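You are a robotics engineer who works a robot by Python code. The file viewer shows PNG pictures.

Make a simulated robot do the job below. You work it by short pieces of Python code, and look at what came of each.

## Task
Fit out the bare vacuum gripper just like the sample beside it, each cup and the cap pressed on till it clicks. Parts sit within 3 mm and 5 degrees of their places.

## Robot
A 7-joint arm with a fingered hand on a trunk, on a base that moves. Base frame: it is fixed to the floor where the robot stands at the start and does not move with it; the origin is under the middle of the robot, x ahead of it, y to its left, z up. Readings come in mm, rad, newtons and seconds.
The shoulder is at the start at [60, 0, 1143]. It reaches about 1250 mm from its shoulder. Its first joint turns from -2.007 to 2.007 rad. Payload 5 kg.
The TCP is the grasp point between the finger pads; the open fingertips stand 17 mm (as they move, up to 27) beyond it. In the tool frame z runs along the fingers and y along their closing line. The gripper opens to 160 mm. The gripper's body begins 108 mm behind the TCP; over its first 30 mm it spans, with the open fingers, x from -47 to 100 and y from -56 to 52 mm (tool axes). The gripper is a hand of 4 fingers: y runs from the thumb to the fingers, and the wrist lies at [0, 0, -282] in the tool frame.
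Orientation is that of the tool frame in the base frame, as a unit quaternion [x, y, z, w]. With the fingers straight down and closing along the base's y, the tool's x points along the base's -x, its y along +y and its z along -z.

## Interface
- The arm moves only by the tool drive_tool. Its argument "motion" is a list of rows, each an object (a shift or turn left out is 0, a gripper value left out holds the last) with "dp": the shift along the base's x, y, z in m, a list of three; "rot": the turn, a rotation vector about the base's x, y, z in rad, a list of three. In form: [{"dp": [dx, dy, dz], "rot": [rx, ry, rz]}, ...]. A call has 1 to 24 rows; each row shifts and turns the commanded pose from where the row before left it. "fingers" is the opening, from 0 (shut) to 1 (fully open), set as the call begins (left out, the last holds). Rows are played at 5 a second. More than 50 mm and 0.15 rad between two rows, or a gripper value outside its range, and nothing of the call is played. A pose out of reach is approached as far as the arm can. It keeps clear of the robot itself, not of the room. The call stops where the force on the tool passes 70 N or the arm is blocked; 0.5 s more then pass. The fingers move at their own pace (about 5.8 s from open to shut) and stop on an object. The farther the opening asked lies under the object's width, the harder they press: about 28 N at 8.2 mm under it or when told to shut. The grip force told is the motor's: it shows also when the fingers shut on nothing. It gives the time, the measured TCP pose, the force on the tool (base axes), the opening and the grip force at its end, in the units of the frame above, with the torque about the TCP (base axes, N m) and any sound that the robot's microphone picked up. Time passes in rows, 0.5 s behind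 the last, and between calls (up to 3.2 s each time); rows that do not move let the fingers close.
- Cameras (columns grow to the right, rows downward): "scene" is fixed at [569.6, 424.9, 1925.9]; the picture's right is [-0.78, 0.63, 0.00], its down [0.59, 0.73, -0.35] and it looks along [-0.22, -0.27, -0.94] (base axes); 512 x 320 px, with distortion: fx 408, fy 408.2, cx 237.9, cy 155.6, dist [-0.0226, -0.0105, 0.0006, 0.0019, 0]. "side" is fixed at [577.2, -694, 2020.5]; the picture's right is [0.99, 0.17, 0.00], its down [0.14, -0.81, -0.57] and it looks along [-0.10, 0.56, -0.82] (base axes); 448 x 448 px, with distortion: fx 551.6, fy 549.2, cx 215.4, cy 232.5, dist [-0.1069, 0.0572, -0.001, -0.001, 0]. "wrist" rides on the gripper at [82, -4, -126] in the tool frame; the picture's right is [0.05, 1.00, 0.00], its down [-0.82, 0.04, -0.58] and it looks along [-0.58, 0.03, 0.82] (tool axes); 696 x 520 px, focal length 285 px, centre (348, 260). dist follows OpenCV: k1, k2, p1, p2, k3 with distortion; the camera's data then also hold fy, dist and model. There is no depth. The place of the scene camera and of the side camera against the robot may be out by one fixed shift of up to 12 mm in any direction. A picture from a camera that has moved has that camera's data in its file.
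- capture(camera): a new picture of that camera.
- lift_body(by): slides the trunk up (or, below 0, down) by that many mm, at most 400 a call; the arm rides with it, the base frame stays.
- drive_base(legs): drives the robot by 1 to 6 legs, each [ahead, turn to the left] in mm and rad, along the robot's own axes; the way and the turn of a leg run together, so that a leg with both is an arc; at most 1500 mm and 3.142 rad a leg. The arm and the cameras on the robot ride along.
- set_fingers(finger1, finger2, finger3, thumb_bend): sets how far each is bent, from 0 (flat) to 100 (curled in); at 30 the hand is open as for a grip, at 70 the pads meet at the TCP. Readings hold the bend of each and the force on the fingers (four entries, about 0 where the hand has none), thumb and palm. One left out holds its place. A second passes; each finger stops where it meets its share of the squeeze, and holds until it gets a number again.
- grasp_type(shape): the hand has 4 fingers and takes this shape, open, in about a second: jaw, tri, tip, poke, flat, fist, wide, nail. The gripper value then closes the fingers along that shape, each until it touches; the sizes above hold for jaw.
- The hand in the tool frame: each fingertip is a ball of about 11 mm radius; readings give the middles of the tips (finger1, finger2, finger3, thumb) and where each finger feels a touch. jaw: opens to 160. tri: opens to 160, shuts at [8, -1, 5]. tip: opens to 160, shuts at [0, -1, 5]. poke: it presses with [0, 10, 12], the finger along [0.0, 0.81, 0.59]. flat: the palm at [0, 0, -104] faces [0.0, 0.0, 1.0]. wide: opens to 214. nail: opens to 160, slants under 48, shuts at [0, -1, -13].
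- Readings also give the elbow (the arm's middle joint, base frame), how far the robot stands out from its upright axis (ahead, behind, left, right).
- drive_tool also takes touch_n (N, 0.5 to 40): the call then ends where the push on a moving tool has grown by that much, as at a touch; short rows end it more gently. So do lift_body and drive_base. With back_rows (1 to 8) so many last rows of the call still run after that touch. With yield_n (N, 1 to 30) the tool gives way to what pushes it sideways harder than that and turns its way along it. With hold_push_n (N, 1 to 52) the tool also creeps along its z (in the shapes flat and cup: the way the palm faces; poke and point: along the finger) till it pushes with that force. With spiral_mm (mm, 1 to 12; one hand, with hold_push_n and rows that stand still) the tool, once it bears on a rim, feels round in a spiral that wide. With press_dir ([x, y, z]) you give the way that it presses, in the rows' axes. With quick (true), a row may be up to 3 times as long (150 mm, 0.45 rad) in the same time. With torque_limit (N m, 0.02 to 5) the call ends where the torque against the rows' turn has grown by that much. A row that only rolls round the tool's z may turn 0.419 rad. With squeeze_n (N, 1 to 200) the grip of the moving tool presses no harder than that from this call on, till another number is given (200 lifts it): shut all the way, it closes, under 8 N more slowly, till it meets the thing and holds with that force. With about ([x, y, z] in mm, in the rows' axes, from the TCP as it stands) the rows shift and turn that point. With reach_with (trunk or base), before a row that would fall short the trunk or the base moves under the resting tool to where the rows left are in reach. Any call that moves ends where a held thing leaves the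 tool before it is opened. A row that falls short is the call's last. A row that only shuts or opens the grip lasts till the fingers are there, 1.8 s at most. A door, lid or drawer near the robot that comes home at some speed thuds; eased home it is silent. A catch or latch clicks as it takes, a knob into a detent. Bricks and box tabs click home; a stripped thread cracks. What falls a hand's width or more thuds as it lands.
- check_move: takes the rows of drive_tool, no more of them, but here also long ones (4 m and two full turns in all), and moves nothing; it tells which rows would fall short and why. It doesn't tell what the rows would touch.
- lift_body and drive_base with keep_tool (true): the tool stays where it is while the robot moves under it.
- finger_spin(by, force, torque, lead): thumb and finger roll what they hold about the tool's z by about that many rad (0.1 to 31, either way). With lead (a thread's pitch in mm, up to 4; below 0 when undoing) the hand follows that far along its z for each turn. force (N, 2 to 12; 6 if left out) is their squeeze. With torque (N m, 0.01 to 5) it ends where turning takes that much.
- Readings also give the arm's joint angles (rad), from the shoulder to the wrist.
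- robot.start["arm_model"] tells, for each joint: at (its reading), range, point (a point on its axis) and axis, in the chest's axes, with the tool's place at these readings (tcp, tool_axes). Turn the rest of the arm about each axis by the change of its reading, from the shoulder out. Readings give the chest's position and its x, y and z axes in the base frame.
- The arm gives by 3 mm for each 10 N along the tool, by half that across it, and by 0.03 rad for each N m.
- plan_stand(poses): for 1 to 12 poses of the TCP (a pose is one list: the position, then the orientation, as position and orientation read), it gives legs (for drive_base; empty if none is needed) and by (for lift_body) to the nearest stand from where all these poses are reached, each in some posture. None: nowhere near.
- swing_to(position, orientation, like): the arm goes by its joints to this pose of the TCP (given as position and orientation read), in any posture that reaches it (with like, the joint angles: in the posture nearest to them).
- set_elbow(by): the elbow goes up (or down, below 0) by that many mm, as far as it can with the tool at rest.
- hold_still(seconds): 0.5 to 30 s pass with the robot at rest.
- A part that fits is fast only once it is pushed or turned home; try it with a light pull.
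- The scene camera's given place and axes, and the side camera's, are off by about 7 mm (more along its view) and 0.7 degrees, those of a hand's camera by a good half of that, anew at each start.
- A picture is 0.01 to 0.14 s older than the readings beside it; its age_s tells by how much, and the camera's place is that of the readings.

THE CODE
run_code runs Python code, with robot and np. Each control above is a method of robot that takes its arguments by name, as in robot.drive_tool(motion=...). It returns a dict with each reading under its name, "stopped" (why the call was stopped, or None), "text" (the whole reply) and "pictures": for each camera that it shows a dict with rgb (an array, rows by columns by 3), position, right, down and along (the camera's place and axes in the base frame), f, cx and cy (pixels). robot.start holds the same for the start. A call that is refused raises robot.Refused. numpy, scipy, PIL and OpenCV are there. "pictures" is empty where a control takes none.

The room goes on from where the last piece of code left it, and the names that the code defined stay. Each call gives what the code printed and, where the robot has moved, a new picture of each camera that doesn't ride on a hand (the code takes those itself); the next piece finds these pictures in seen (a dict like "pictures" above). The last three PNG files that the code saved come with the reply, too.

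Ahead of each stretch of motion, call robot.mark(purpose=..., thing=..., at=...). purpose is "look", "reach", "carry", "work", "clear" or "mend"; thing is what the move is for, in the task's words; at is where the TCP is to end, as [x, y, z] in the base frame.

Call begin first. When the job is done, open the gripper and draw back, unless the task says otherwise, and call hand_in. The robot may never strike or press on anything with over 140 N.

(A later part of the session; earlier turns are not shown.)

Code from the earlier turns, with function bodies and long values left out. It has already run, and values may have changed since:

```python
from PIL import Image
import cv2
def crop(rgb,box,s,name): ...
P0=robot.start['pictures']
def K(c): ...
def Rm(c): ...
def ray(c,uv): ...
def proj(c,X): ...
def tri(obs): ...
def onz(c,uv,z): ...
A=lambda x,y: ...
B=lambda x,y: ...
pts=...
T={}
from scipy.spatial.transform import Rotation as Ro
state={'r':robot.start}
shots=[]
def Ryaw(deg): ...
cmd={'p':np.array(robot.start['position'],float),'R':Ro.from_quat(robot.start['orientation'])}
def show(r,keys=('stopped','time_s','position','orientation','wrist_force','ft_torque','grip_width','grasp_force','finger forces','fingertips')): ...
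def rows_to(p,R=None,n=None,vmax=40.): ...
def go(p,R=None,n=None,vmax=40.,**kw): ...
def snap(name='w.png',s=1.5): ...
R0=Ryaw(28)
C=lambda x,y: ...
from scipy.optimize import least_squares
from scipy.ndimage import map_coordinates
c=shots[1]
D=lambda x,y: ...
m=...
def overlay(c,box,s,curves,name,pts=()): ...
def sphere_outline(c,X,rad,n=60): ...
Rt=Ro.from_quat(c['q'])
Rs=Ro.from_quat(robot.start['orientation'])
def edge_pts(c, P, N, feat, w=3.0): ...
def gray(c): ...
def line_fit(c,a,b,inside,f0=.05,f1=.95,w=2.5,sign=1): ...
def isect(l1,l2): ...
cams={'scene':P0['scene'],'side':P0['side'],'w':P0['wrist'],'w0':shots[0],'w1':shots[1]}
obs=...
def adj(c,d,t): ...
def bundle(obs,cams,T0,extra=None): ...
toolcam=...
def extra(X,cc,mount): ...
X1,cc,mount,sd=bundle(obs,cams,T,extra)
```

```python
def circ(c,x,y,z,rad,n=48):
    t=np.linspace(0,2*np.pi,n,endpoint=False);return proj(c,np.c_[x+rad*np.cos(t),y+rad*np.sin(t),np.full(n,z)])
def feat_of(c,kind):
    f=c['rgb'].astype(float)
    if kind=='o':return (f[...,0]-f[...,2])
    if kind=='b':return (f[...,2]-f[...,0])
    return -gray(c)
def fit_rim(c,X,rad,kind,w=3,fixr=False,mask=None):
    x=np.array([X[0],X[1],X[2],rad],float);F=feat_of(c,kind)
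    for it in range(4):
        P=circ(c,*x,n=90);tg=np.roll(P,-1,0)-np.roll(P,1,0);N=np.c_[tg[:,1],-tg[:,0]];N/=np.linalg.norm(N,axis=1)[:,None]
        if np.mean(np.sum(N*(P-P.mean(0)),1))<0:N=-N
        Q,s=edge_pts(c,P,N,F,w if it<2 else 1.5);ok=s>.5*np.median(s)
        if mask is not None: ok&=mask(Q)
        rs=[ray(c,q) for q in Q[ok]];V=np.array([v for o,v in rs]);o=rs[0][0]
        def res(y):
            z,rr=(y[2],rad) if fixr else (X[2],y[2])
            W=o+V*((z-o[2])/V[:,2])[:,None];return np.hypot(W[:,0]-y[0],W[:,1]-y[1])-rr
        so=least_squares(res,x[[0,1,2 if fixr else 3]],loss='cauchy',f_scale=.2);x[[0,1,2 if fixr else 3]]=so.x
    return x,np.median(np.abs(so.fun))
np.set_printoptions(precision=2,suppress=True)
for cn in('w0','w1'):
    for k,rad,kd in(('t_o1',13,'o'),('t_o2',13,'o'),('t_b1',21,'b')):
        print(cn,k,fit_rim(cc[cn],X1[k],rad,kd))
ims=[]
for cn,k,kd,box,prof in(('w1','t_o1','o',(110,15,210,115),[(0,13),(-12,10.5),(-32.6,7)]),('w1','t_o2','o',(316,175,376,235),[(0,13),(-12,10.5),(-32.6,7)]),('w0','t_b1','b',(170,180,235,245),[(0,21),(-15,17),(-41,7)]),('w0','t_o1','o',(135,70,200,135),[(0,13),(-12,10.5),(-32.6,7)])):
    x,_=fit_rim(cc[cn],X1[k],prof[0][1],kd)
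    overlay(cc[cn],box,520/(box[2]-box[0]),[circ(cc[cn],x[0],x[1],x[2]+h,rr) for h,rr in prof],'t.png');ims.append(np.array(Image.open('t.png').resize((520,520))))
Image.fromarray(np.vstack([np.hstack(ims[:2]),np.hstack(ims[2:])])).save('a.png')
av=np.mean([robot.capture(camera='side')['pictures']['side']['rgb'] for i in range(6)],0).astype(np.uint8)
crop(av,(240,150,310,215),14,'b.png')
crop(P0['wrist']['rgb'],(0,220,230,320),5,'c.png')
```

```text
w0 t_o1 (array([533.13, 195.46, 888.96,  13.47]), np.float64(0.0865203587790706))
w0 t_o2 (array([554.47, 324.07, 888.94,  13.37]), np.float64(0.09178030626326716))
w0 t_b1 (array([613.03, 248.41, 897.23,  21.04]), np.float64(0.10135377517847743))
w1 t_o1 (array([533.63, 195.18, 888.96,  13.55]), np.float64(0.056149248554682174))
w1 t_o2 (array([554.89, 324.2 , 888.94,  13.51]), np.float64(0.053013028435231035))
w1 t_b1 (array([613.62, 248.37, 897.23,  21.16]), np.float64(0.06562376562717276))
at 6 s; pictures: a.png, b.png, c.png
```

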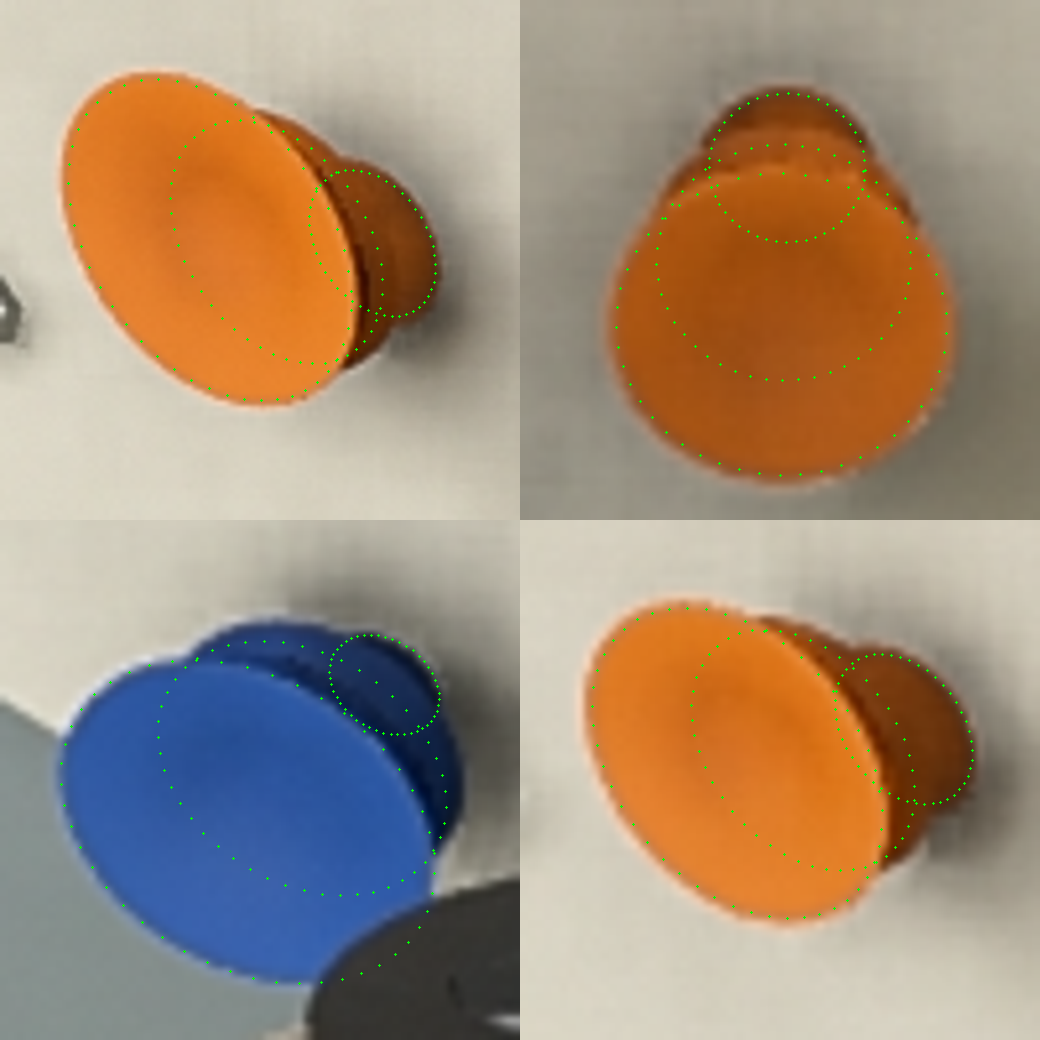

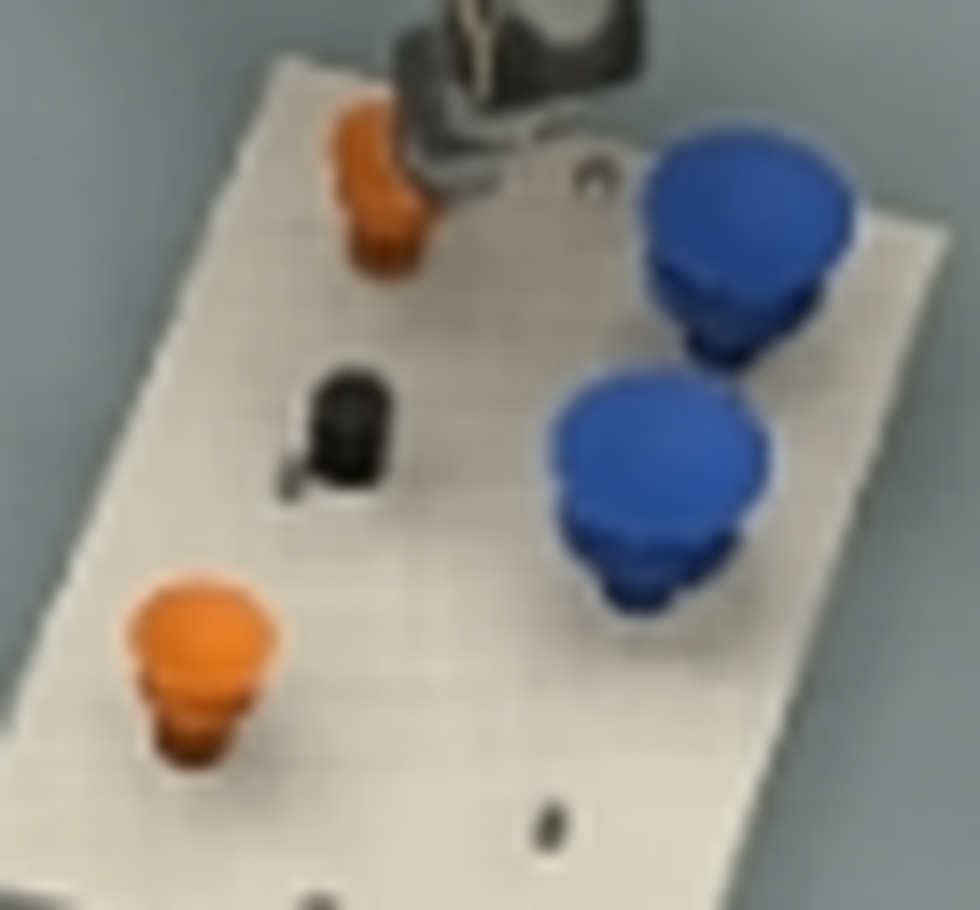

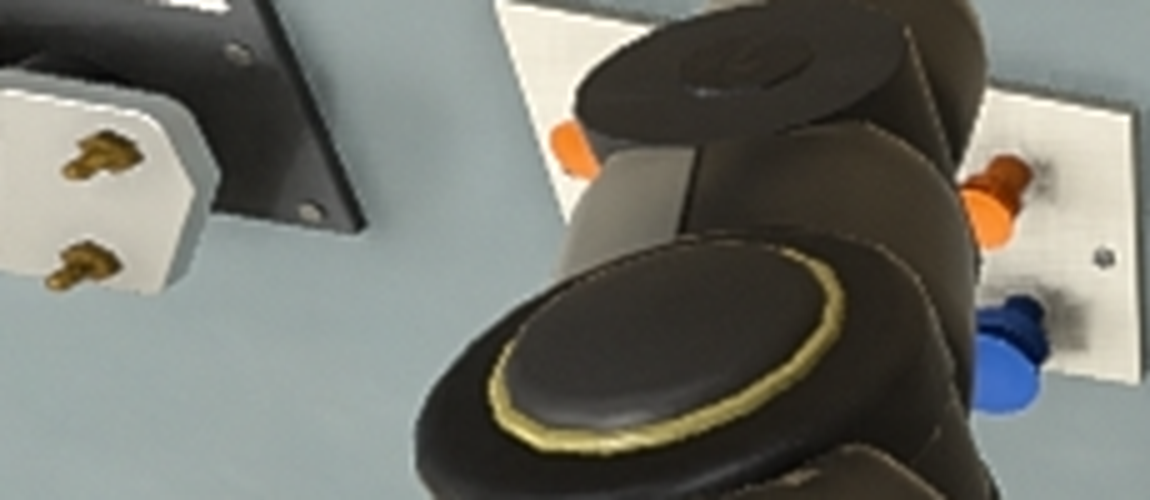

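```python
ytool=R0.apply([0,1,0]);xtool=R0.apply([1,0,0])
g=np.array([554.7,324.1,885.])+ytool*1.0
robot.mark(purpose='reach',thing='orange cup',at=g.tolist())
r=go(g,n=5); show(r)
c=snap()
cams['w2']=c
c2=adj(c,mount[:3],mount[3:])
print(Ro.from_quat(c['q']).inv().apply(c['position']-c['tcp']))
for z in(885,887,889,891,893):
    print(z,[fit_rim(adj(s_,mount[:3],mount[3:]),onz(adj(s_,mount[:3],mount[3:]),proj(adj(s_,mount[:3],mount[3:]),[554.7,324.1,889])[0],z),13.5,'o',w=5)[0][[0,1,3]] for s_ in shots[:3]])
overlay(c2,(250,170,450,310),5,[circ(c2,554.7,324.1,889,13.5)],'a.png')
```

```text
stopped None
  time_s 7.0
  position [553.7, 324.5, 885.9]
  orientation [-0.24, 0.971, -0.002, -0.003]
  wrist_force [-0.7, 0.7, 0.1]
  ft_torque [-0.02, -0.01, -0.01]
  grip_width 44.1
  grasp_force 0.0
  finger forces [0.0, 0.0, 0.0, 0.0, 0.0, 0.1]
  fingertips [[29.9, 124.8, -15.8], [0.1, 31.8, 5.6], [-29.4, 125.0, -15.2], [0.0, -35.5, 4.7]]
shot 2
[  81.47   -4.88 -126.24]
885 [array([556.11, 324.21,  13.57]), array([557.42, 325.47,  13.85]), array([557.07, 324.77,  14.3 ])]
887 [array([555.14, 324.05,  13.46]), array([556.56, 325.  ,  13.69]), array([555.93, 324.13,  14.07])]
889 [array([554.18, 323.9 ,  13.36]), array([555.71, 324.53,  13.54]), array([554.78, 323.5 ,  13.85])]
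891 [array([553.22, 323.77,  13.24]), array([554.85, 324.07,  13.39]), array([553.65, 322.86,  13.62])]
893 [array([552.26, 323.62,  13.13]), array([553.99, 323.6 ,  13.24]), array([552.5 , 322.23,  13.4 ])]
at 7 s; pictures: scene, side, w.png, a.png
```

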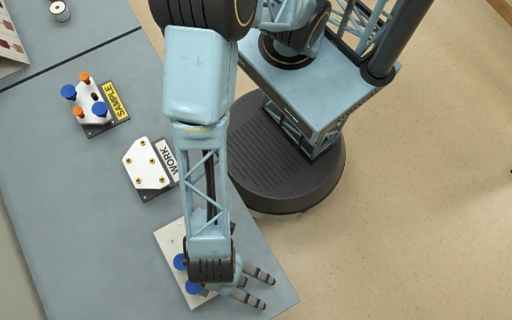

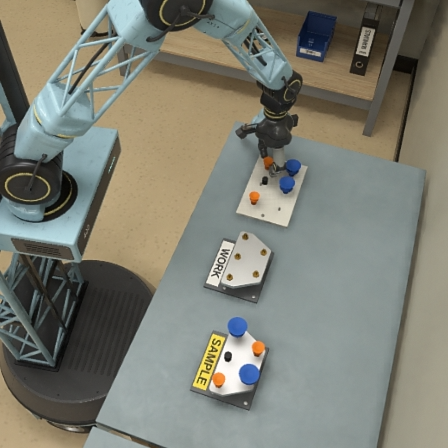

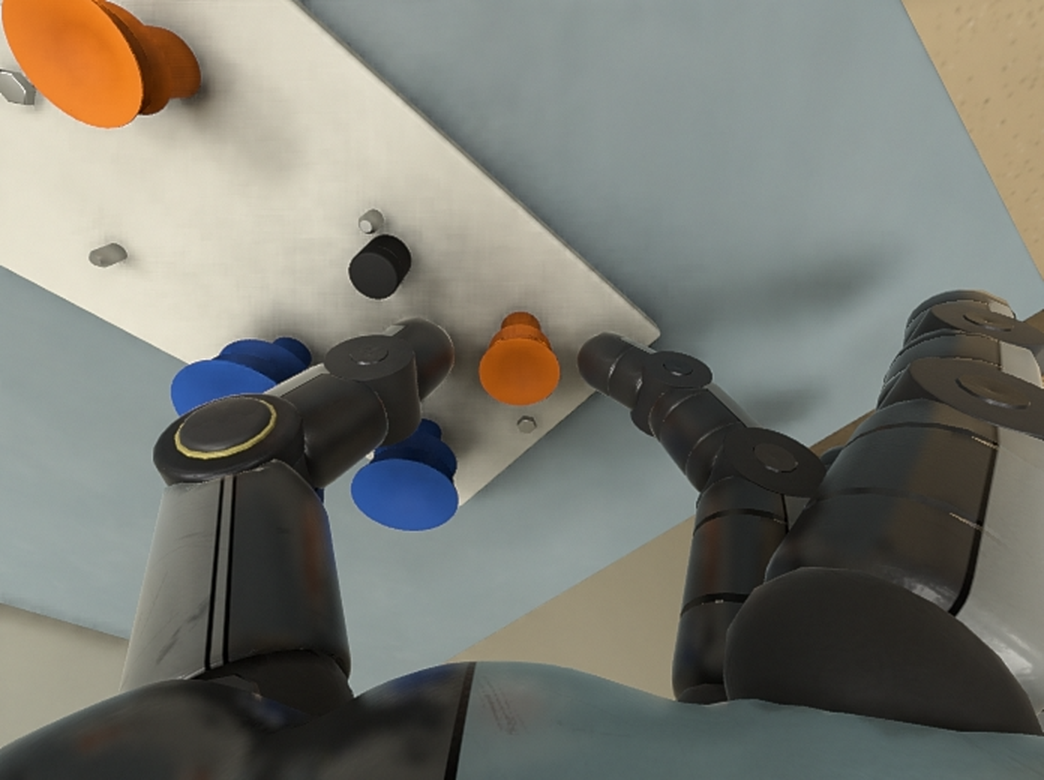

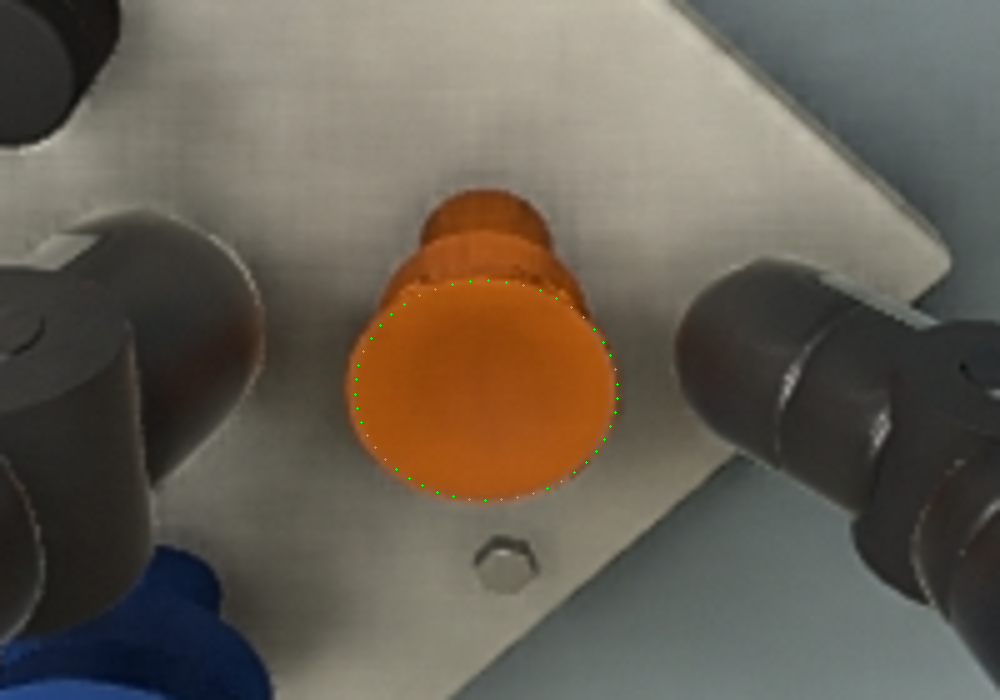

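```python
def tile(items,name,half=16,s=10,cols=4):
    ims=[]
    for c,uv in items:
        x,y=int(round(uv[0])),int(round(uv[1]));overlay(c,(x-half,y-half,x+half,y+half),s,[],'t.png',[uv]);ims.append(np.array(Image.open('t.png')))
    while len(ims)%cols:ims.append(ims[0]*0)
    Image.fromarray(np.vstack([np.hstack(ims[i:i+cols]) for i in range(0,len(ims),cols)])).save(name)
    import os;os.remove('t.png')
# plane homographies on the tray
def rect(c,z,x0,y0,w,h,res=.5):
    gx,gy=np.meshgrid(x0+np.arange(w)*res,y0+np.arange(h)*res);uv=proj(c,np.c_[gx.ravel(),gy.ravel(),np.full(gx.size,z)]).astype(np.float32)
    return cv2.remap(c['rgb'],uv[:,0].reshape(h,w),uv[:,1].reshape(h,w),cv2.INTER_CUBIC)
W=[adj(s_,mount[:3],mount[3:]) for s_ in shots]
Image.fromarray(np.hstack([rect(w_,856.3,480,120,390,540) for w_ in W])).save('a.png')
tc=[X1['tray%d'%j] for j in(1,2,3,4)]
seg={0:{0:(.05,.95),1:(.03,.3),2:(.35,.95),3:(.05,.95)},1:{0:(.45,.95),1:(.03,.3),2:(.05,.6),3:(.05,.7)},2:{1:(.08,.3),2:(.1,.5),3:(.05,.6)}}
lineobs=[]
for i,w_ in enumerate(W):
    ins=proj(w_,np.mean(tc,0))[0]
    for j,(f0,f1) in seg[i].items():
        a=proj(w_,tc[j]+f0*(tc[(j+1)%4]-tc[j]))[0];b=proj(w_,tc[j]+f1*(tc[(j+1)%4]-tc[j]))[0]
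        p,d=line_fit(w_,a,b,ins,0,1,w=7)
        for q in(a,b):
            q2=p+d*((q-p)@d);lineobs.append(('w%d'%i,j,q2));print(i,j,q,q2-q)
def rim_edges(c,x,kind,mask):
    F=feat_of(c,kind);P=circ(c,*x,n=40);tg=np.roll(P,-1,0)-np.roll(P,1,0);N=np.c_[tg[:,1],-tg[:,0]];N/=np.linalg.norm(N,axis=1)[:,None]
    if np.mean(np.sum(N*(P-P.mean(0)),1))<0:N=-N
    Q,s=edge_pts(c,P,N,F,2.5);dn=proj(c,[x[0],x[1],x[2]-10])[0]-proj(c,x[:3])[0];dn/=np.linalg.norm(dn)
    ok=(s>.5*np.median(s))&(N@dn<0.1)&(Q[:,0]>3)&(Q[:,1]>3)
    return Q[ok]
rimobs=[]
for i,k,rad,kd in[(0,'t_o1',13.5,'o'),(1,'t_o1',13.5,'o'),(2,'t_o1',13.5,'o'),(0,'t_o2',13.5,'o'),(1,'t_o2',13.5,'o'),(2,'t_o2',13.5,'o'),(2,'t_b2',21,'b')]:
    x,_=fit_rim(W[i],X1[k],rad,kd,w=8);Q=rim_edges(W[i],x,kd,None);rimobs.append(('w%d'%i,k,kd,Q));print(i,k,x,len(Q))
tile([(shots[0],D(193,155)),(shots[0],D(469,349)),(shots[0],D(371,226)),(shots[0],D(375,252)),(shots[1],D(156,108)),(shots[1],D(525,372)),(shots[1],D(406,209)),(shots[1],D(413,246)),(shots[2],D(10,85)),(shots[2],D(526,425)),(shots[2],D(366,226)),(shots[2],D(374,274))],'b.png',half=22,s=7)
```

```text
0 0 [139.2   20.45] [-0.63 -0.2 ]
0 0 [ 97.45 150.84] [-0.25 -0.08]
0 1 [103.01 161.02] [-0.1   0.17]
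0 1 [164.03 198.2 ] [-0.1   0.17]
0 2 [310.08 248.46] [0.04 0.04]
0 2 [357.01 197.34] [0.19 0.17]
0 3 [353.41 185.83] [ 0.3  -0.37]
0 3 [157.02  23.46] [ 0.38 -0.46]
1 0 [90.11 44.09] [-0.26 -0.07]
1 0 [ 66.09 138.95] [0.03 0.01]
1 1 [ 74.43 153.02] [-1.08  1.82]
1 1 [157.55 202.73] [-1.01  1.7 ]
1 2 [317.53 291.94] [0.61 0.65]
1 2 [370.3  241.53] [0.85 0.89]
1 3 [409.31 186.26] [-0.72  0.79]
1 3 [240.93  32.55] [-0.91  1.  ]
2 1 [ 18.08 182.73] [-1.28  2.43]
2 1 [109.08 230.94] [-1.11  2.12]
2 2 [317.48 327.46] [0.12 0.15]
2 2 [363.54 287.89] [0.24 0.28]
2 3 [427.88 211.83] [ 0.78 -0.87]
2 3 [247.54  50.08] [ 0.9  -1.01]
0 t_o1 [532.88 195.35 888.96  13.47] 21
1 t_o1 [534.38 195.3  888.96  13.57] 21
2 t_o1 [533.16 192.5  888.96  13.85] 12
0 t_o2 [554.19 323.92 888.94  13.36] 21
1 t_o2 [555.73 324.54 888.94  13.55] 22
2 t_o2 [554.82 323.52 888.94  13.86] 22
2 t_b2 [625.36 311.83 897.23  21.42] 22
at 7 s; pictures: a.png, b.png
```

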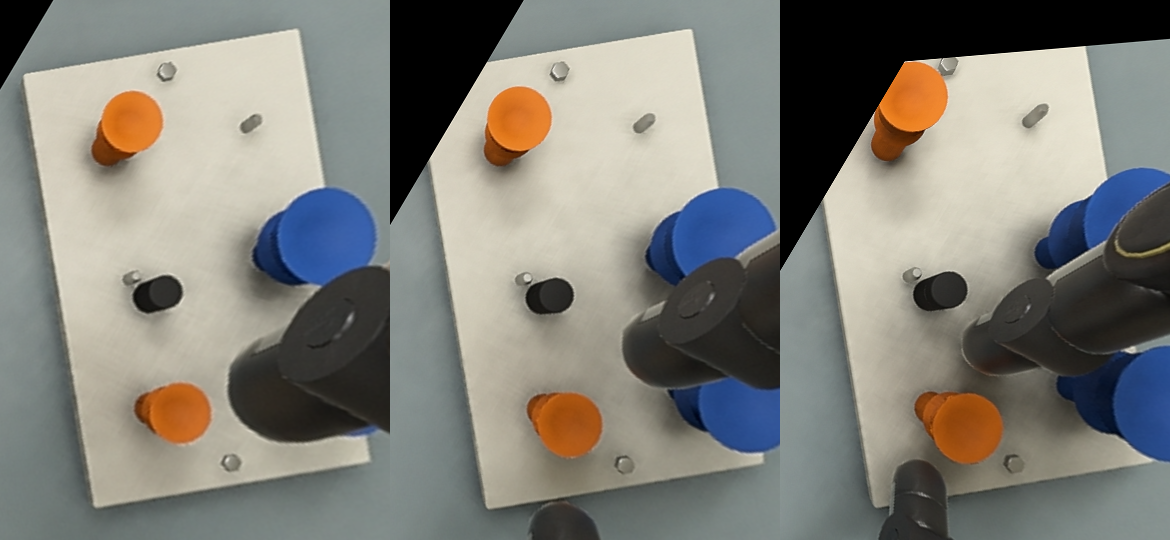

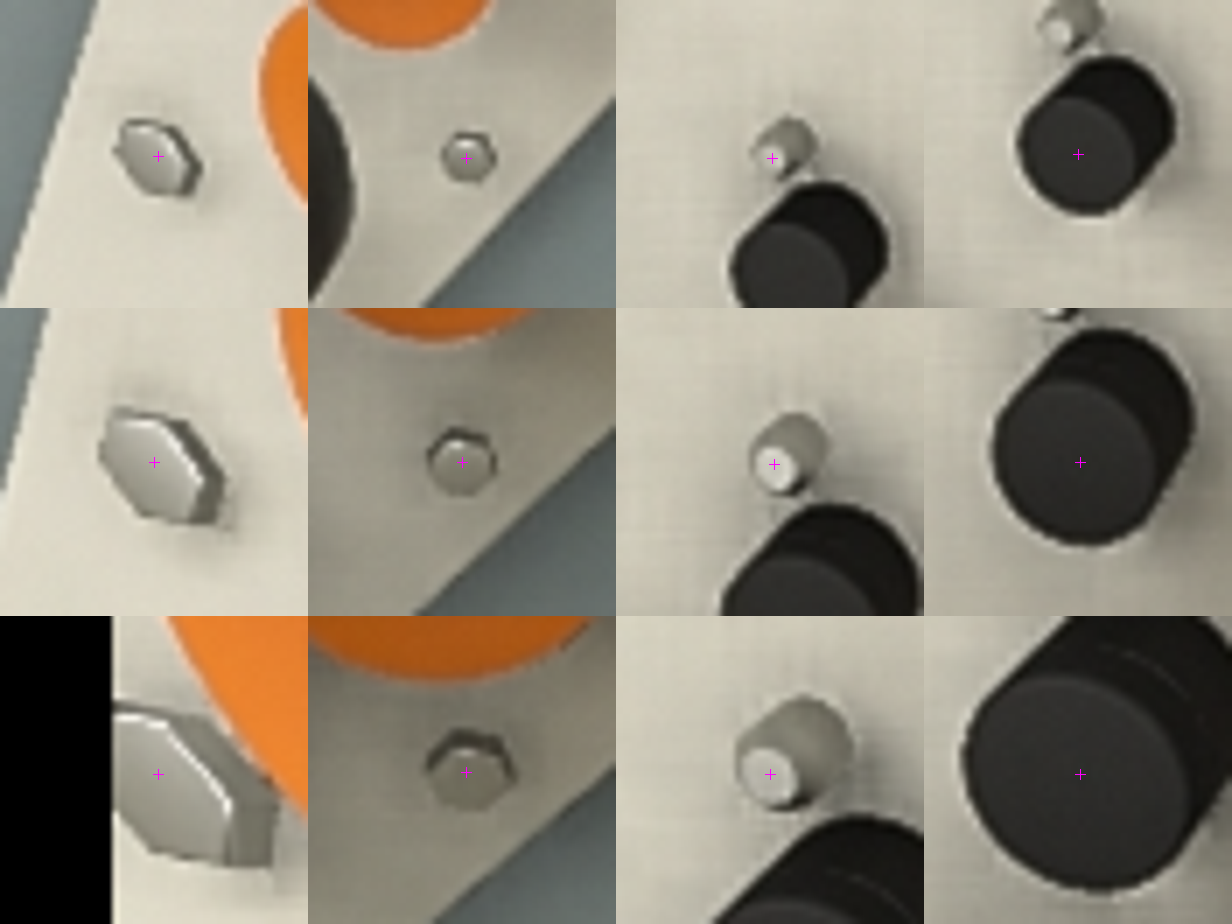

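```python
obs2=[o for o in obs if not(o[0] in('w0','w1') and o[1] in('t_o1','t_o2','t_b1','scr1'))]
obs2+=[('w0','scr1',D(191.5,155),.6),('w1','scr1',D(155.5,108),.6),('w2','scr2',D(526,425.5),.5),('w2','pin2',D(366,226.5),.5),('w2','t_cap',D(374,275.5),.6),('w2','scr1',D(9,85),1.5)]
def extra2(X,cc,mount):
    r=extra(X,cc,mount)
    tc=[X['tray%d'%j] for j in(1,2,3,4)];e=[]
    for cn,j,q in lineobs:
        a,b=proj(cc[cn],[tc[j]+.2*(tc[(j+1)%4]-tc[j]),tc[j]+.5*(tc[(j+1)%4]-tc[j])]);d=(b-a)/np.linalg.norm(b-a);e.append(((q-a)[0]*d[1]-(q-a)[1]*d[0])/.25)
    r.append(np.array(e))
    for kd in 'ob':
        rr=[]
        for cn,k,kk,Q in rimobs:
            if kk!=kd:continue
            c=cc[cn];V=np.c_[(Q-[c['cx'],c['cy']])/c['f'],np.ones(len(Q))]@Rm(c);Wp=c['position']+V*((X[k][2]-c['position'][2])/V[:,2])[:,None]
            rr.append(np.linalg.norm(Wp-X[k],axis=1))
        rr=np.concatenate(rr);r.append((rr-rr.mean())/.25);state['rad'+kd]=rr.mean()
    return r
X2,cc,mount,sd=bundle(obs2,cams,X1,extra2)
for k in X2:print(k,X2[k],sd[k])
print(state['rado'],state['radb'])
for n in('w0','w1','w2'):print(n,cc[n]['position']-adj(cams[n],mount[:3],mount[3:])['position'])
tcam=adj(toolcam,mount[:3],mount[3:])
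print('cup in tool',tcam['position']+Rm(tcam).T@(Rm(cc['w2'])@(X2['t_o2']-cc['w2']['position'])))
```

```text
cost 37.4496866923602 263 mount [10.41  9.21  8.24] [1.78 0.22 1.11] [0.87 0.8  2.43]
pin [600.75 184.14 867.59] [1.99 1.75 3.27]
pin2 [542.94 259.37 869.6 ] [2.29 1.51 5.39]
s_A [ 546.09 -205.92  950.9 ] [2.48 2.45 3.41]
s_B [ 596.43 -242.45  943.13] [2.64 2.55 3.53]
s_C [ 585.37 -306.02  949.53] [2.82 2.75 3.73]
s_D [ 526.69 -324.05  943.64] [2.83 2.83 3.83]
s_E [ 536.46 -264.6   928.97] [2.66 2.64 3.67]
sb1 [ 465.79 -328.08  855.24] [2.89 2.92 4.27]
sb2 [ 490.73 -181.77  854.22] [2.45 2.45 3.77]
sb3 [ 621.31 -203.78  855.11] [2.68 2.49 3.85]
scr1 [560.85 157.28 862.56] [1.5  1.47 2.47]
scr2 [592.65 349.15 862.56] [1.36 1.38 2.47]
t_b1 [611.43 248.66 899.86] [1.63 1.69 2.44]
t_b2 [621.98 311.65 899.84] [1.57 1.33 2.44]
t_cap [552.47 268.38 878.95] [1.39 1.28 2.67]
t_o1 [532.39 195.59 891.65] [1.36 1.33 2.37]
t_o2 [553.44 323.14 891.69] [1.24 1.28 2.37]
tablecorner [437.55 504.69 844.89] [1.5  2.19 3.16]
tray1 [490.91 157.41 858.9 ] [1.39 1.42 2.46]
tray2 [627.97 134.25 858.91] [1.67 1.51 2.47]
tray3 [663.53 349.7  858.9 ] [1.54 1.45 2.47]
tray4 [526.6  372.51 858.87] [1.17 1.39 2.46]
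w_A [528.61  50.56 915.78] [1.82 1.86 2.73]
w_B [578.13  14.11 915.79] [1.96 1.92 2.73]
w_C [567.28 -48.96 915.79] [2.09 2.05 2.73]
w_D [509.27 -67.74 915.79] [2.12 2.12 2.74]
w_E [518.52  -8.79 915.79] [1.95 1.97 2.73]
wb1 [448.18 -72.76 854.62] [2.14 2.2  3.53]
wb2 [472.78  73.29 854.28] [1.79 1.81 3.03]
wb3 [603.02  52.64 856.28] [1.94 1.83 3.06]
13.309039324877483 20.66841369354852
w0 [ 0.25 -0.14  0.29]
w1 [-1.13 -0.4  -0.01]
w2 [ 0.59  0.59 -1.  ]
cup in tool [ 1.76 -0.37 -6.39]
at 7 s; pictures: none, as the robot has not moved
```

```python
still=lambda n:[{'dp':[0,0,0]}]*n
g=cmd['p']+xtool*1.3+[0,0,1.2]
r=robot.drive_tool(motion=rows_to(g,n=1)+still(6),fingers=0.0,squeeze_n=14); state['r']=r; cmd['p']=g
print(r['text'])
c=snap(None)
crop(c['rgb'],(250,170,450,310),5,'a.png')
```

```text
time_s: 8.9
position: [552.9, 323.9, 887.5]
orientation: [-0.24, 0.971, -0.001, -0.003]
wrist_force: [-0.1, 0.3, -0.2]
mean force: [-0.1, 0.29, 0.01]
ft_torque: [0.03, -0.01, -0.02]
grip_width: 18.0
grasp_force: 13.9
shape: tip
bend: [15.0, 66.0, 15.0, 65.0]
finger forces: [0.0, 12.9, 0.0, 0.1, 12.3, 0.1]
fingertips: [[30.1, 108.4, -2.7], [0.3, 19.0, 5.4], [-29.5, 108.7, -3.3], [-0.1, -20.5, 3.9]]
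touch: [-, [0.0, 12.3, 5.7], -, [0.0, -11.4, 3.9]]
joint angles: [-0.276, 0.614, 0.38, 2.0, -0.387, 0.602, -1.138]
elbow: [363.0, 103.8, 1527.1]
joints allow a turn about the tool's z of: [5.411, -2.443]
trunk travel left (down, up): [-498.0, 492.0]
robot x, y, heading: [1.8, -5.3, -0.001]
stands out: [622.0, 310.0, 452.0, 350.0]
chest position: [-0.7, 0.8, 1142.7]
chest axes: [[1.0, 0.0, -0.0001], [0.0, 1.0, -0.0002], [0.0001, 0.0002, 1.0]]
shot 3
at 9 s; pictures: scene, side, a.png
```

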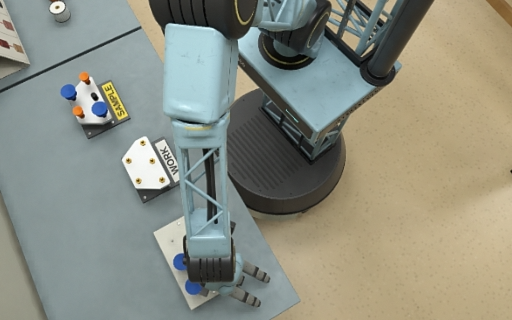

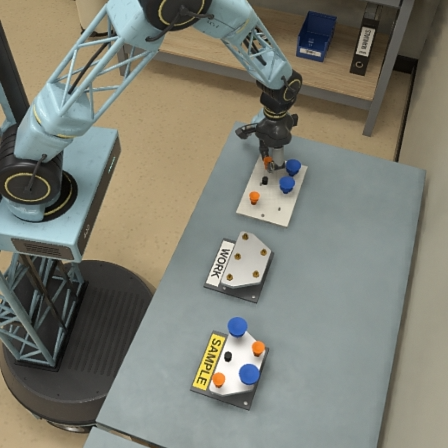

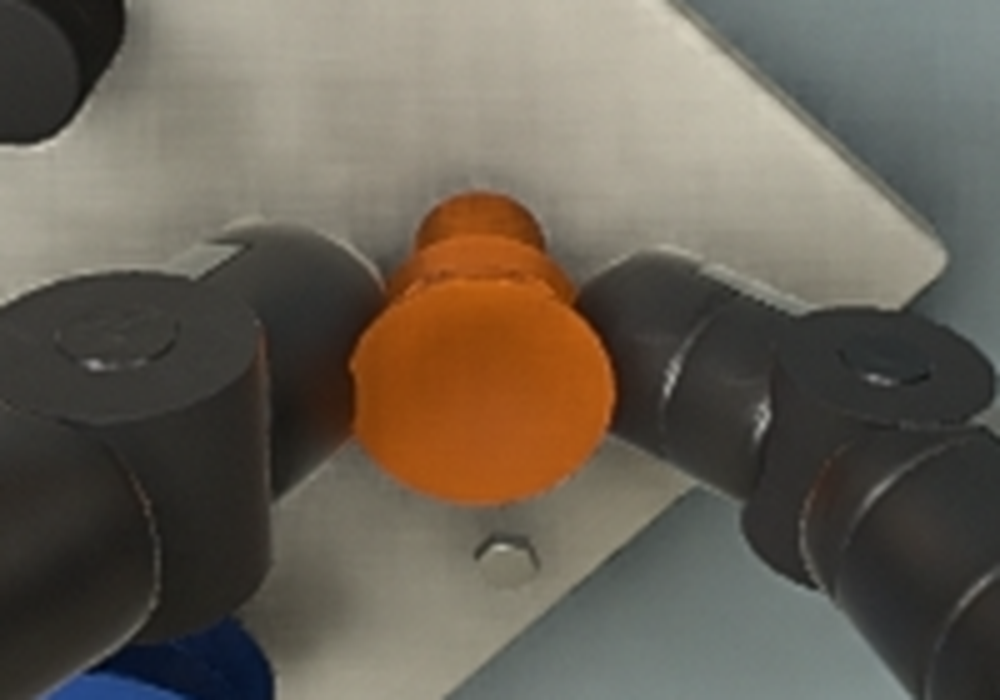

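```python
def path_rows(wps,R=None,vmax=40.,blend=20.,n=None):
    Pw=[cmd['p']]+[np.array(w,float) for w in wps];S=[Pw[0]]
    for i in range(1,len(Pw)-1):
        a,b,c_=Pw[i-1],Pw[i],Pw[i+1];la,lb=np.linalg.norm(b-a),np.linalg.norm(c_-b)
        p0=b+(a-b)/la*min(blend,la/2);p2=b+(c_-b)/lb*min(blend*1.5,lb/2)
        for t in np.linspace(0,1,12):S.append((1-t)**2*p0+2*t*(1-t)*b+t*t*p2)
    S.append(Pw[-1]);S=np.array(S);L=np.r_[0,np.cumsum(np.linalg.norm(np.diff(S,axis=0),axis=1))]
    n=n or int(max(3,np.ceil(1.5*L[-1]/vmax)));t=np.linspace(0,1,n+1);s=3*t**2-2*t**3
    Q=np.c_[[np.interp(s*L[-1],L,S[:,k]) for k in range(3)]].T
    rv=((R or cmd['R'])*cmd['R'].inv()).as_rotvec()
    return [{'dp':(d/1000).tolist(),'rot':(rv*k).tolist()} for d,k in zip(np.diff(Q,axis=0),np.diff(s))]
def via(wps,R=None,vmax=40.,blend=20.,n=None,pre=[],**kw):
    r=robot.drive_tool(motion=pre+path_rows(wps,R,vmax,blend,n),**kw);state['r']=r
    cmd['p']=np.array(r['position'] if r['stopped'] else wps[-1],float)
    if R is not None:cmd['R']=R
    return r
robot.mark(purpose='carry',thing='orange cup',at=[578,15,938])
p=cmd['p']
r=via([p+[0,0,55],[565,200,985],[574,70,982]]);show(r)
c=snap()
crop(c['rgb'],(250,170,450,310),5,'a.png')
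```

```text
stopped None
  time_s 11.8
  position [575.6, 70.5, 982.4]
  orientation [-0.244, 0.97, 0.0, -0.001]
  wrist_force [-0.5, 0.0, 0.3]
  ft_torque [0.0, 0.0, 0.0]
  grip_width 18.4
  grasp_force 13.7
  finger forces [0.1, 13.0, 0.0, 0.0, 13.0, 0.0]
  fingertips [[30.5, 95.4, 5.2], [0.3, 19.0, 5.4], [-29.9, 94.7, 5.5], [-0.1, -20.5, 3.9]]
shot 4
at 12 s; pictures: scene, side, w.png, a.png
```

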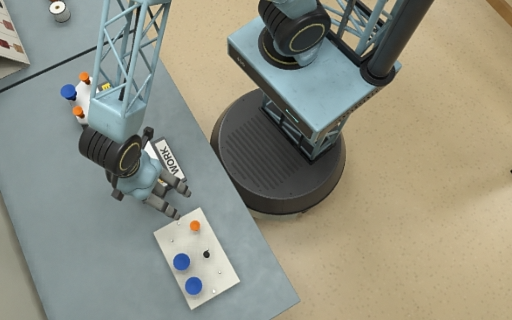

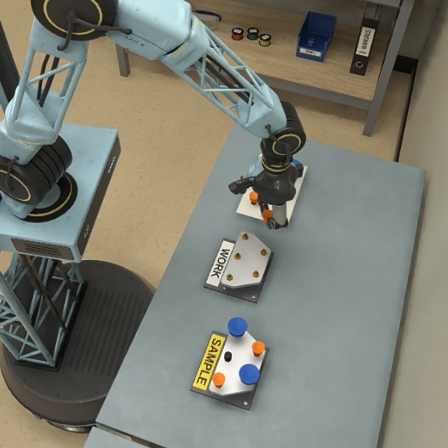

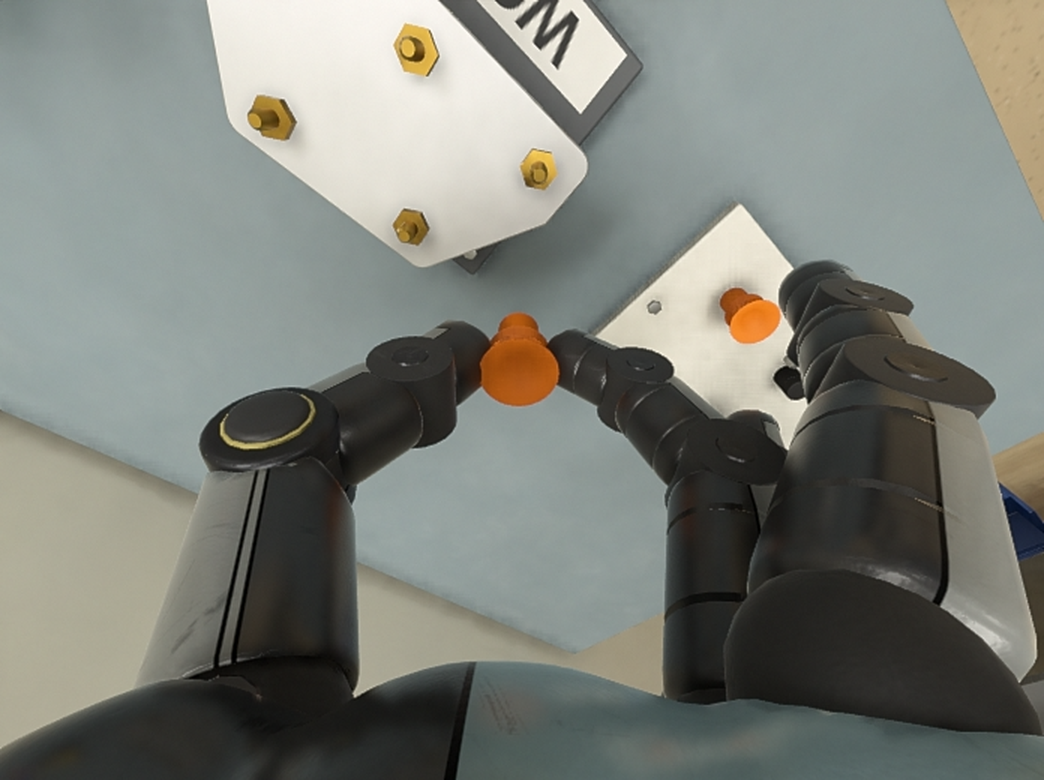

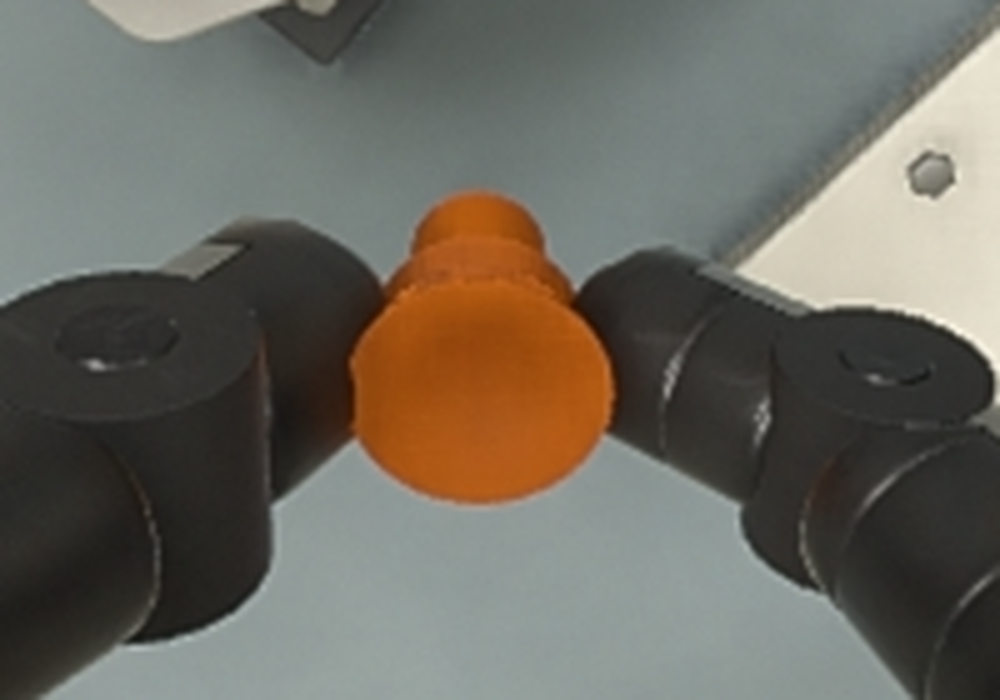

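```python
r=go([577.5,15,966],n=5);show(r)
c=snap()
def wc(i):return adj(shots[i],mount[:3],mount[3:])
tile([(shots[i],proj(wc(i),X2['w_'+k])[0]) for i in(4,5) for k in 'ABCE'],'a.png',half=25,s=7)
for i in (4,5):print([proj(wc(i),X2['w_'+k])[0] for k in 'ABCE'])
```

```text
stopped None
  time_s 13.2
  position [577.7, 14.9, 966.8]
  orientation [-0.244, 0.97, 0.0, -0.002]
  wrist_force [0.2, -0.3, 0.1]
  ft_torque [0.02, 0.0, -0.01]
  grip_width 18.4
  grasp_force 14.1
  finger forces [0.0, 13.0, 0.0, 0.0, 13.0, 0.0]
  fingertips [[30.5, 95.4, 5.2], [0.3, 19.0, 5.4], [-29.9, 94.7, 5.5], [-0.1, -20.5, 3.9]]
shot 5
[array([360.23, 116.21]), array([273.31, 155.18]), array([178.69,  80.05]), array([276.6 ,  33.96])]
[array([439.36, 167.94]), array([346.72, 203.05]), array([262.98, 135.29]), array([367.55,  93.76])]
at 13 s; pictures: scene, side, w.png, a.png
```

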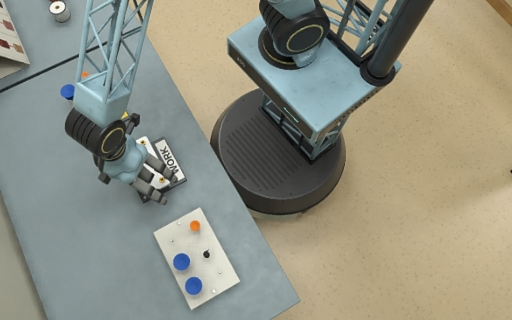

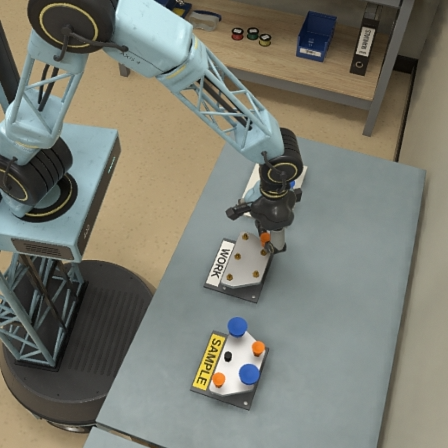

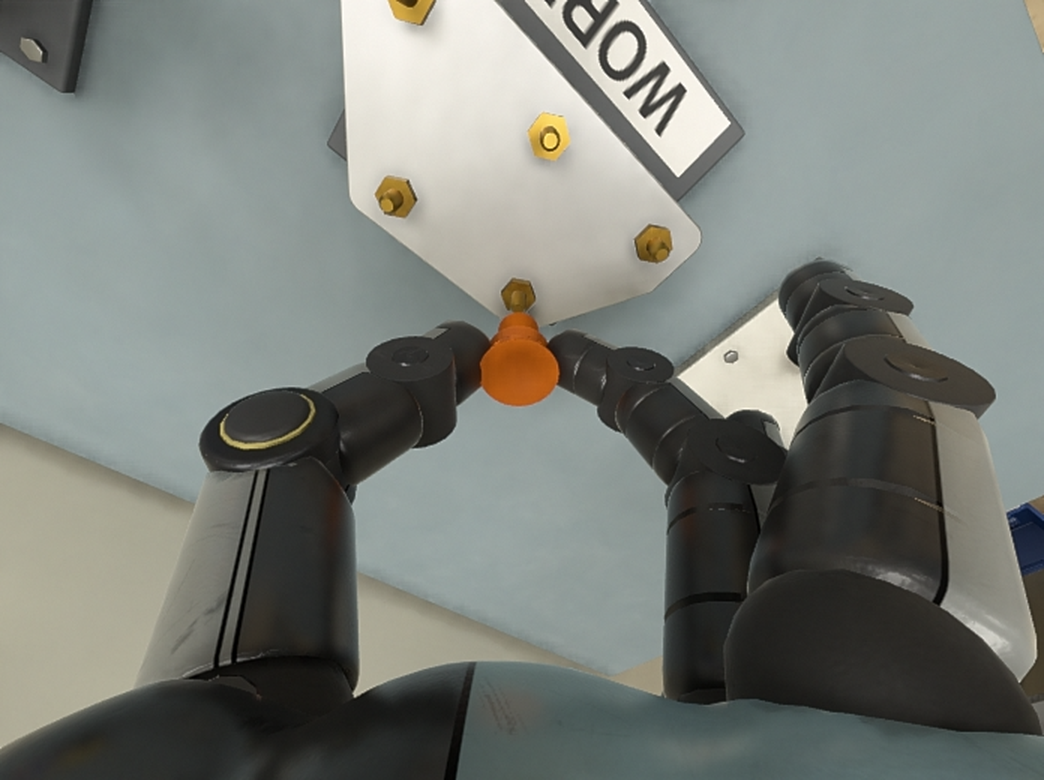

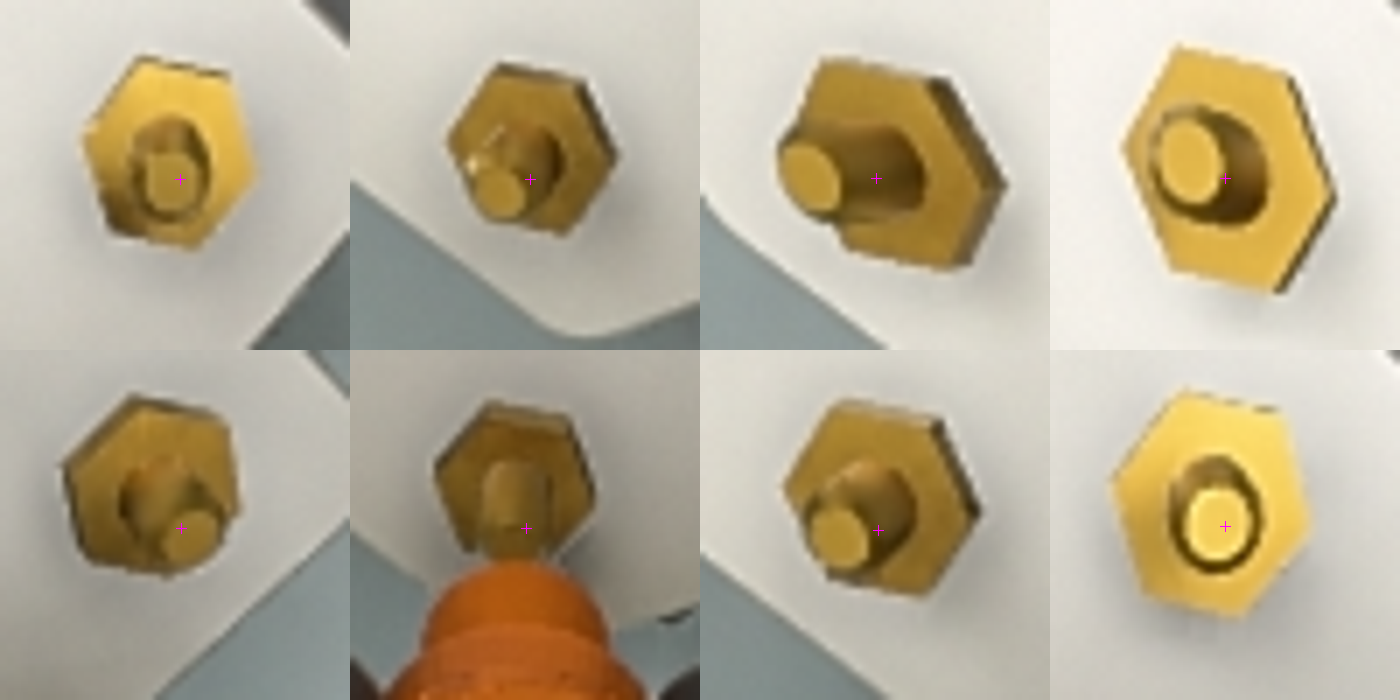

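```python
cams['w4']=shots[4];cams['w5']=shots[5]
tp=lambda o,x,y:(o[0]+x/7-.5,o[1]+y/7-.5)
new=[('w4','A',(335,91),(168,181),(169.7,155)),('w4','B',(248,130),(153,195),(178,155)),('w4','C',(154,55),(110,177),(188,165)),('w4','E',(252,9),(141,160),(176,171)),
('w5','A',(414,143),(192,187),(156,140)),('w5','B',(322,178),None,(164,137)),('w5','C',(238,110),(138,188),(178,151)),('w5','E',(343,69),(167,173),(162,155))]
obs3=list(obs2);Xi=dict(X2)
for cn,k,o,t,h in new:
    if t:obs3.append((cn,'tip'+k,tp(o,*t),.3))
    obs3.append((cn,'hex'+k,tp(o,*h),.4));Xi['tip'+k]=X2['w_'+k]+[0,0,5];Xi['hex'+k]=X2['w_'+k]-[0,0,5]
obs3+=[('w4','scr1',D(655,308),.6),('w5','scr1',D(731,357),.6),('w4','tray1',D(739,203),.6),('w4','t_o1',D(755,321.5),.6),('w4','wb2',D(643,67),1.2),('w5','wb2',D(746,134),1.2),('w4','wb3',D(472,276),1.2),('w5','sb3',D(72,94),1.5)]
def extra3(X,cc,mount):
    r=extra2(X,cc,mount)
    for p in('tip','hex'):
        z=np.array([X[p+k][2] for k in 'ABCE']);r.append((z-z.mean())/.1)
    for k in 'ABCE':r+=[(X['tip'+k]-X['hex'+k])[:2]/.05,(X['tip'+k]-X['w_'+k])[:2]/.3]
    return r
X3,cc,mount,sd=bundle(obs3,cams,Xi,extra3)
for k in X3:print(k,X3[k],sd[k])
print(state['rado'],state['radb'])
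for n in('w0','w1','w2','w4','w5'):print(n,cc[n]['position']-adj(cams[n],mount[:3],mount[3:])['position'],Ro.from_quat(cams[n]['q']).inv().apply(cams[n]['position']-cams[n]['tcp']))
tcam=adj(toolcam,mount[:3],mount[3:])
def intool(c,X):return tcam['position']+Rm(tcam).T@(Rm(c)@(X-c['position']))
print('cup in tool',intool(cc['w2'],X3['t_o2']),'barb in tool',intool(cc['w5'],X3['tipB']))
```

```text
cost 48.39633560864243 309 mount [11.37  9.05  6.73] [ 1.77 -0.    1.2 ] [0.83 0.75 2.44]
hexA [528.19  49.55 909.28] [1.13 1.3  2.47]
hexB [578.08  12.97 909.27] [1.24 1.29 2.47]
hexC [567.41 -50.43 909.28] [1.26 1.36 2.47]
hexE [518.3   -9.67 909.29] [1.16 1.29 2.47]
pin [601.01 183.77 866.59] [1.76 1.68 3.11]
pin2 [543.06 259.28 868.77] [2.2  1.5  5.32]
s_A [ 545.88 -207.29  949.71] [1.62 1.78 3.12]
s_B [ 596.37 -243.96  941.78] [1.68 1.83 3.21]
s_C [ 585.21 -307.7   948.02] [1.76 1.92 3.36]
s_D [ 526.3  -325.72  942.04] [1.77 1.95 3.44]
s_E [ 536.16 -266.1   927.48] [1.7  1.87 3.32]
sb1 [ 465.15 -329.65  853.11] [1.85 2.05 3.79]
sb2 [ 490.34 -182.93  852.54] [1.66 1.82 3.39]
sb3 [ 621.83 -204.28  851.58] [1.61 1.75 2.78]
scr1 [561.07 156.85 861.51] [1.14 1.32 2.2 ]
scr2 [593.15 349.33 861.52] [1.2  1.32 2.2 ]
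t_b1 [611.83 248.41 899.07] [1.41 1.64 2.27]
t_b2 [622.45 311.61 899.05] [1.39 1.27 2.27]
t_cap [552.66 268.29 878.08] [1.24 1.27 2.48]
t_o1 [532.36 195.41 890.9 ] [1.11 1.28 2.17]
t_o2 [553.68 323.19 890.94] [1.12 1.25 2.18]
tablecorner [437.68 505.23 844.36] [1.47 2.11 3.08]
tipA [528.2   49.54 922.1 ] [1.13 1.3  2.42]
tipB [578.09  12.99 922.09] [1.24 1.29 2.42]
tipC [567.42 -50.42 922.1 ] [1.26 1.36 2.42]
tipE [518.31  -9.67 922.09] [1.16 1.29 2.42]
tray1 [490.84 157.06 857.79] [1.13 1.31 2.2 ]
tray2 [628.27 133.72 857.84] [1.21 1.35 2.21]
tray3 [664.29 349.85 857.85] [1.32 1.33 2.21]
tray4 [526.87 372.85 857.82] [1.13 1.33 2.21]
w_A [528.24  49.57 914.92] [1.17 1.33 2.5 ]
w_B [578.1   13.02 914.93] [1.26 1.32 2.5 ]
w_C [567.4  -50.37 914.92] [1.28 1.38 2.5 ]
w_D [509.08 -68.73 914.93] [1.52 1.67 2.5 ]
w_E [518.32  -9.66 914.92] [1.2  1.32 2.5 ]
wb1 [447.75 -73.59 853.21] [1.57 1.73 3.23]
wb2 [472.11  73.67 853.83] [1.25 1.44 2.64]
wb3 [603.66  51.66 855.5 ] [1.41 1.51 2.71]
13.344551551016316 20.732092793250988
w0 [ 0.18 -0.19  0.34] [  80.52   -3.85 -125.74]
w1 [-1.12 -0.5  -0.17] [  79.41   -4.02 -125.4 ]
w2 [ 0.7   0.58 -1.27] [  81.47   -4.88 -126.24]
w4 [ 0.03  0.1  -0.27] [  81.52   -3.96 -126.74]
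w5 [0.02 0.07 0.32] [  80.86   -3.7  -124.59]
cup in tool [ 1.55 -0.34 -5.94] barb in tool [ 1.51 -1.85 43.92]
at 13 s; pictures: none, as the robot has not moved
```

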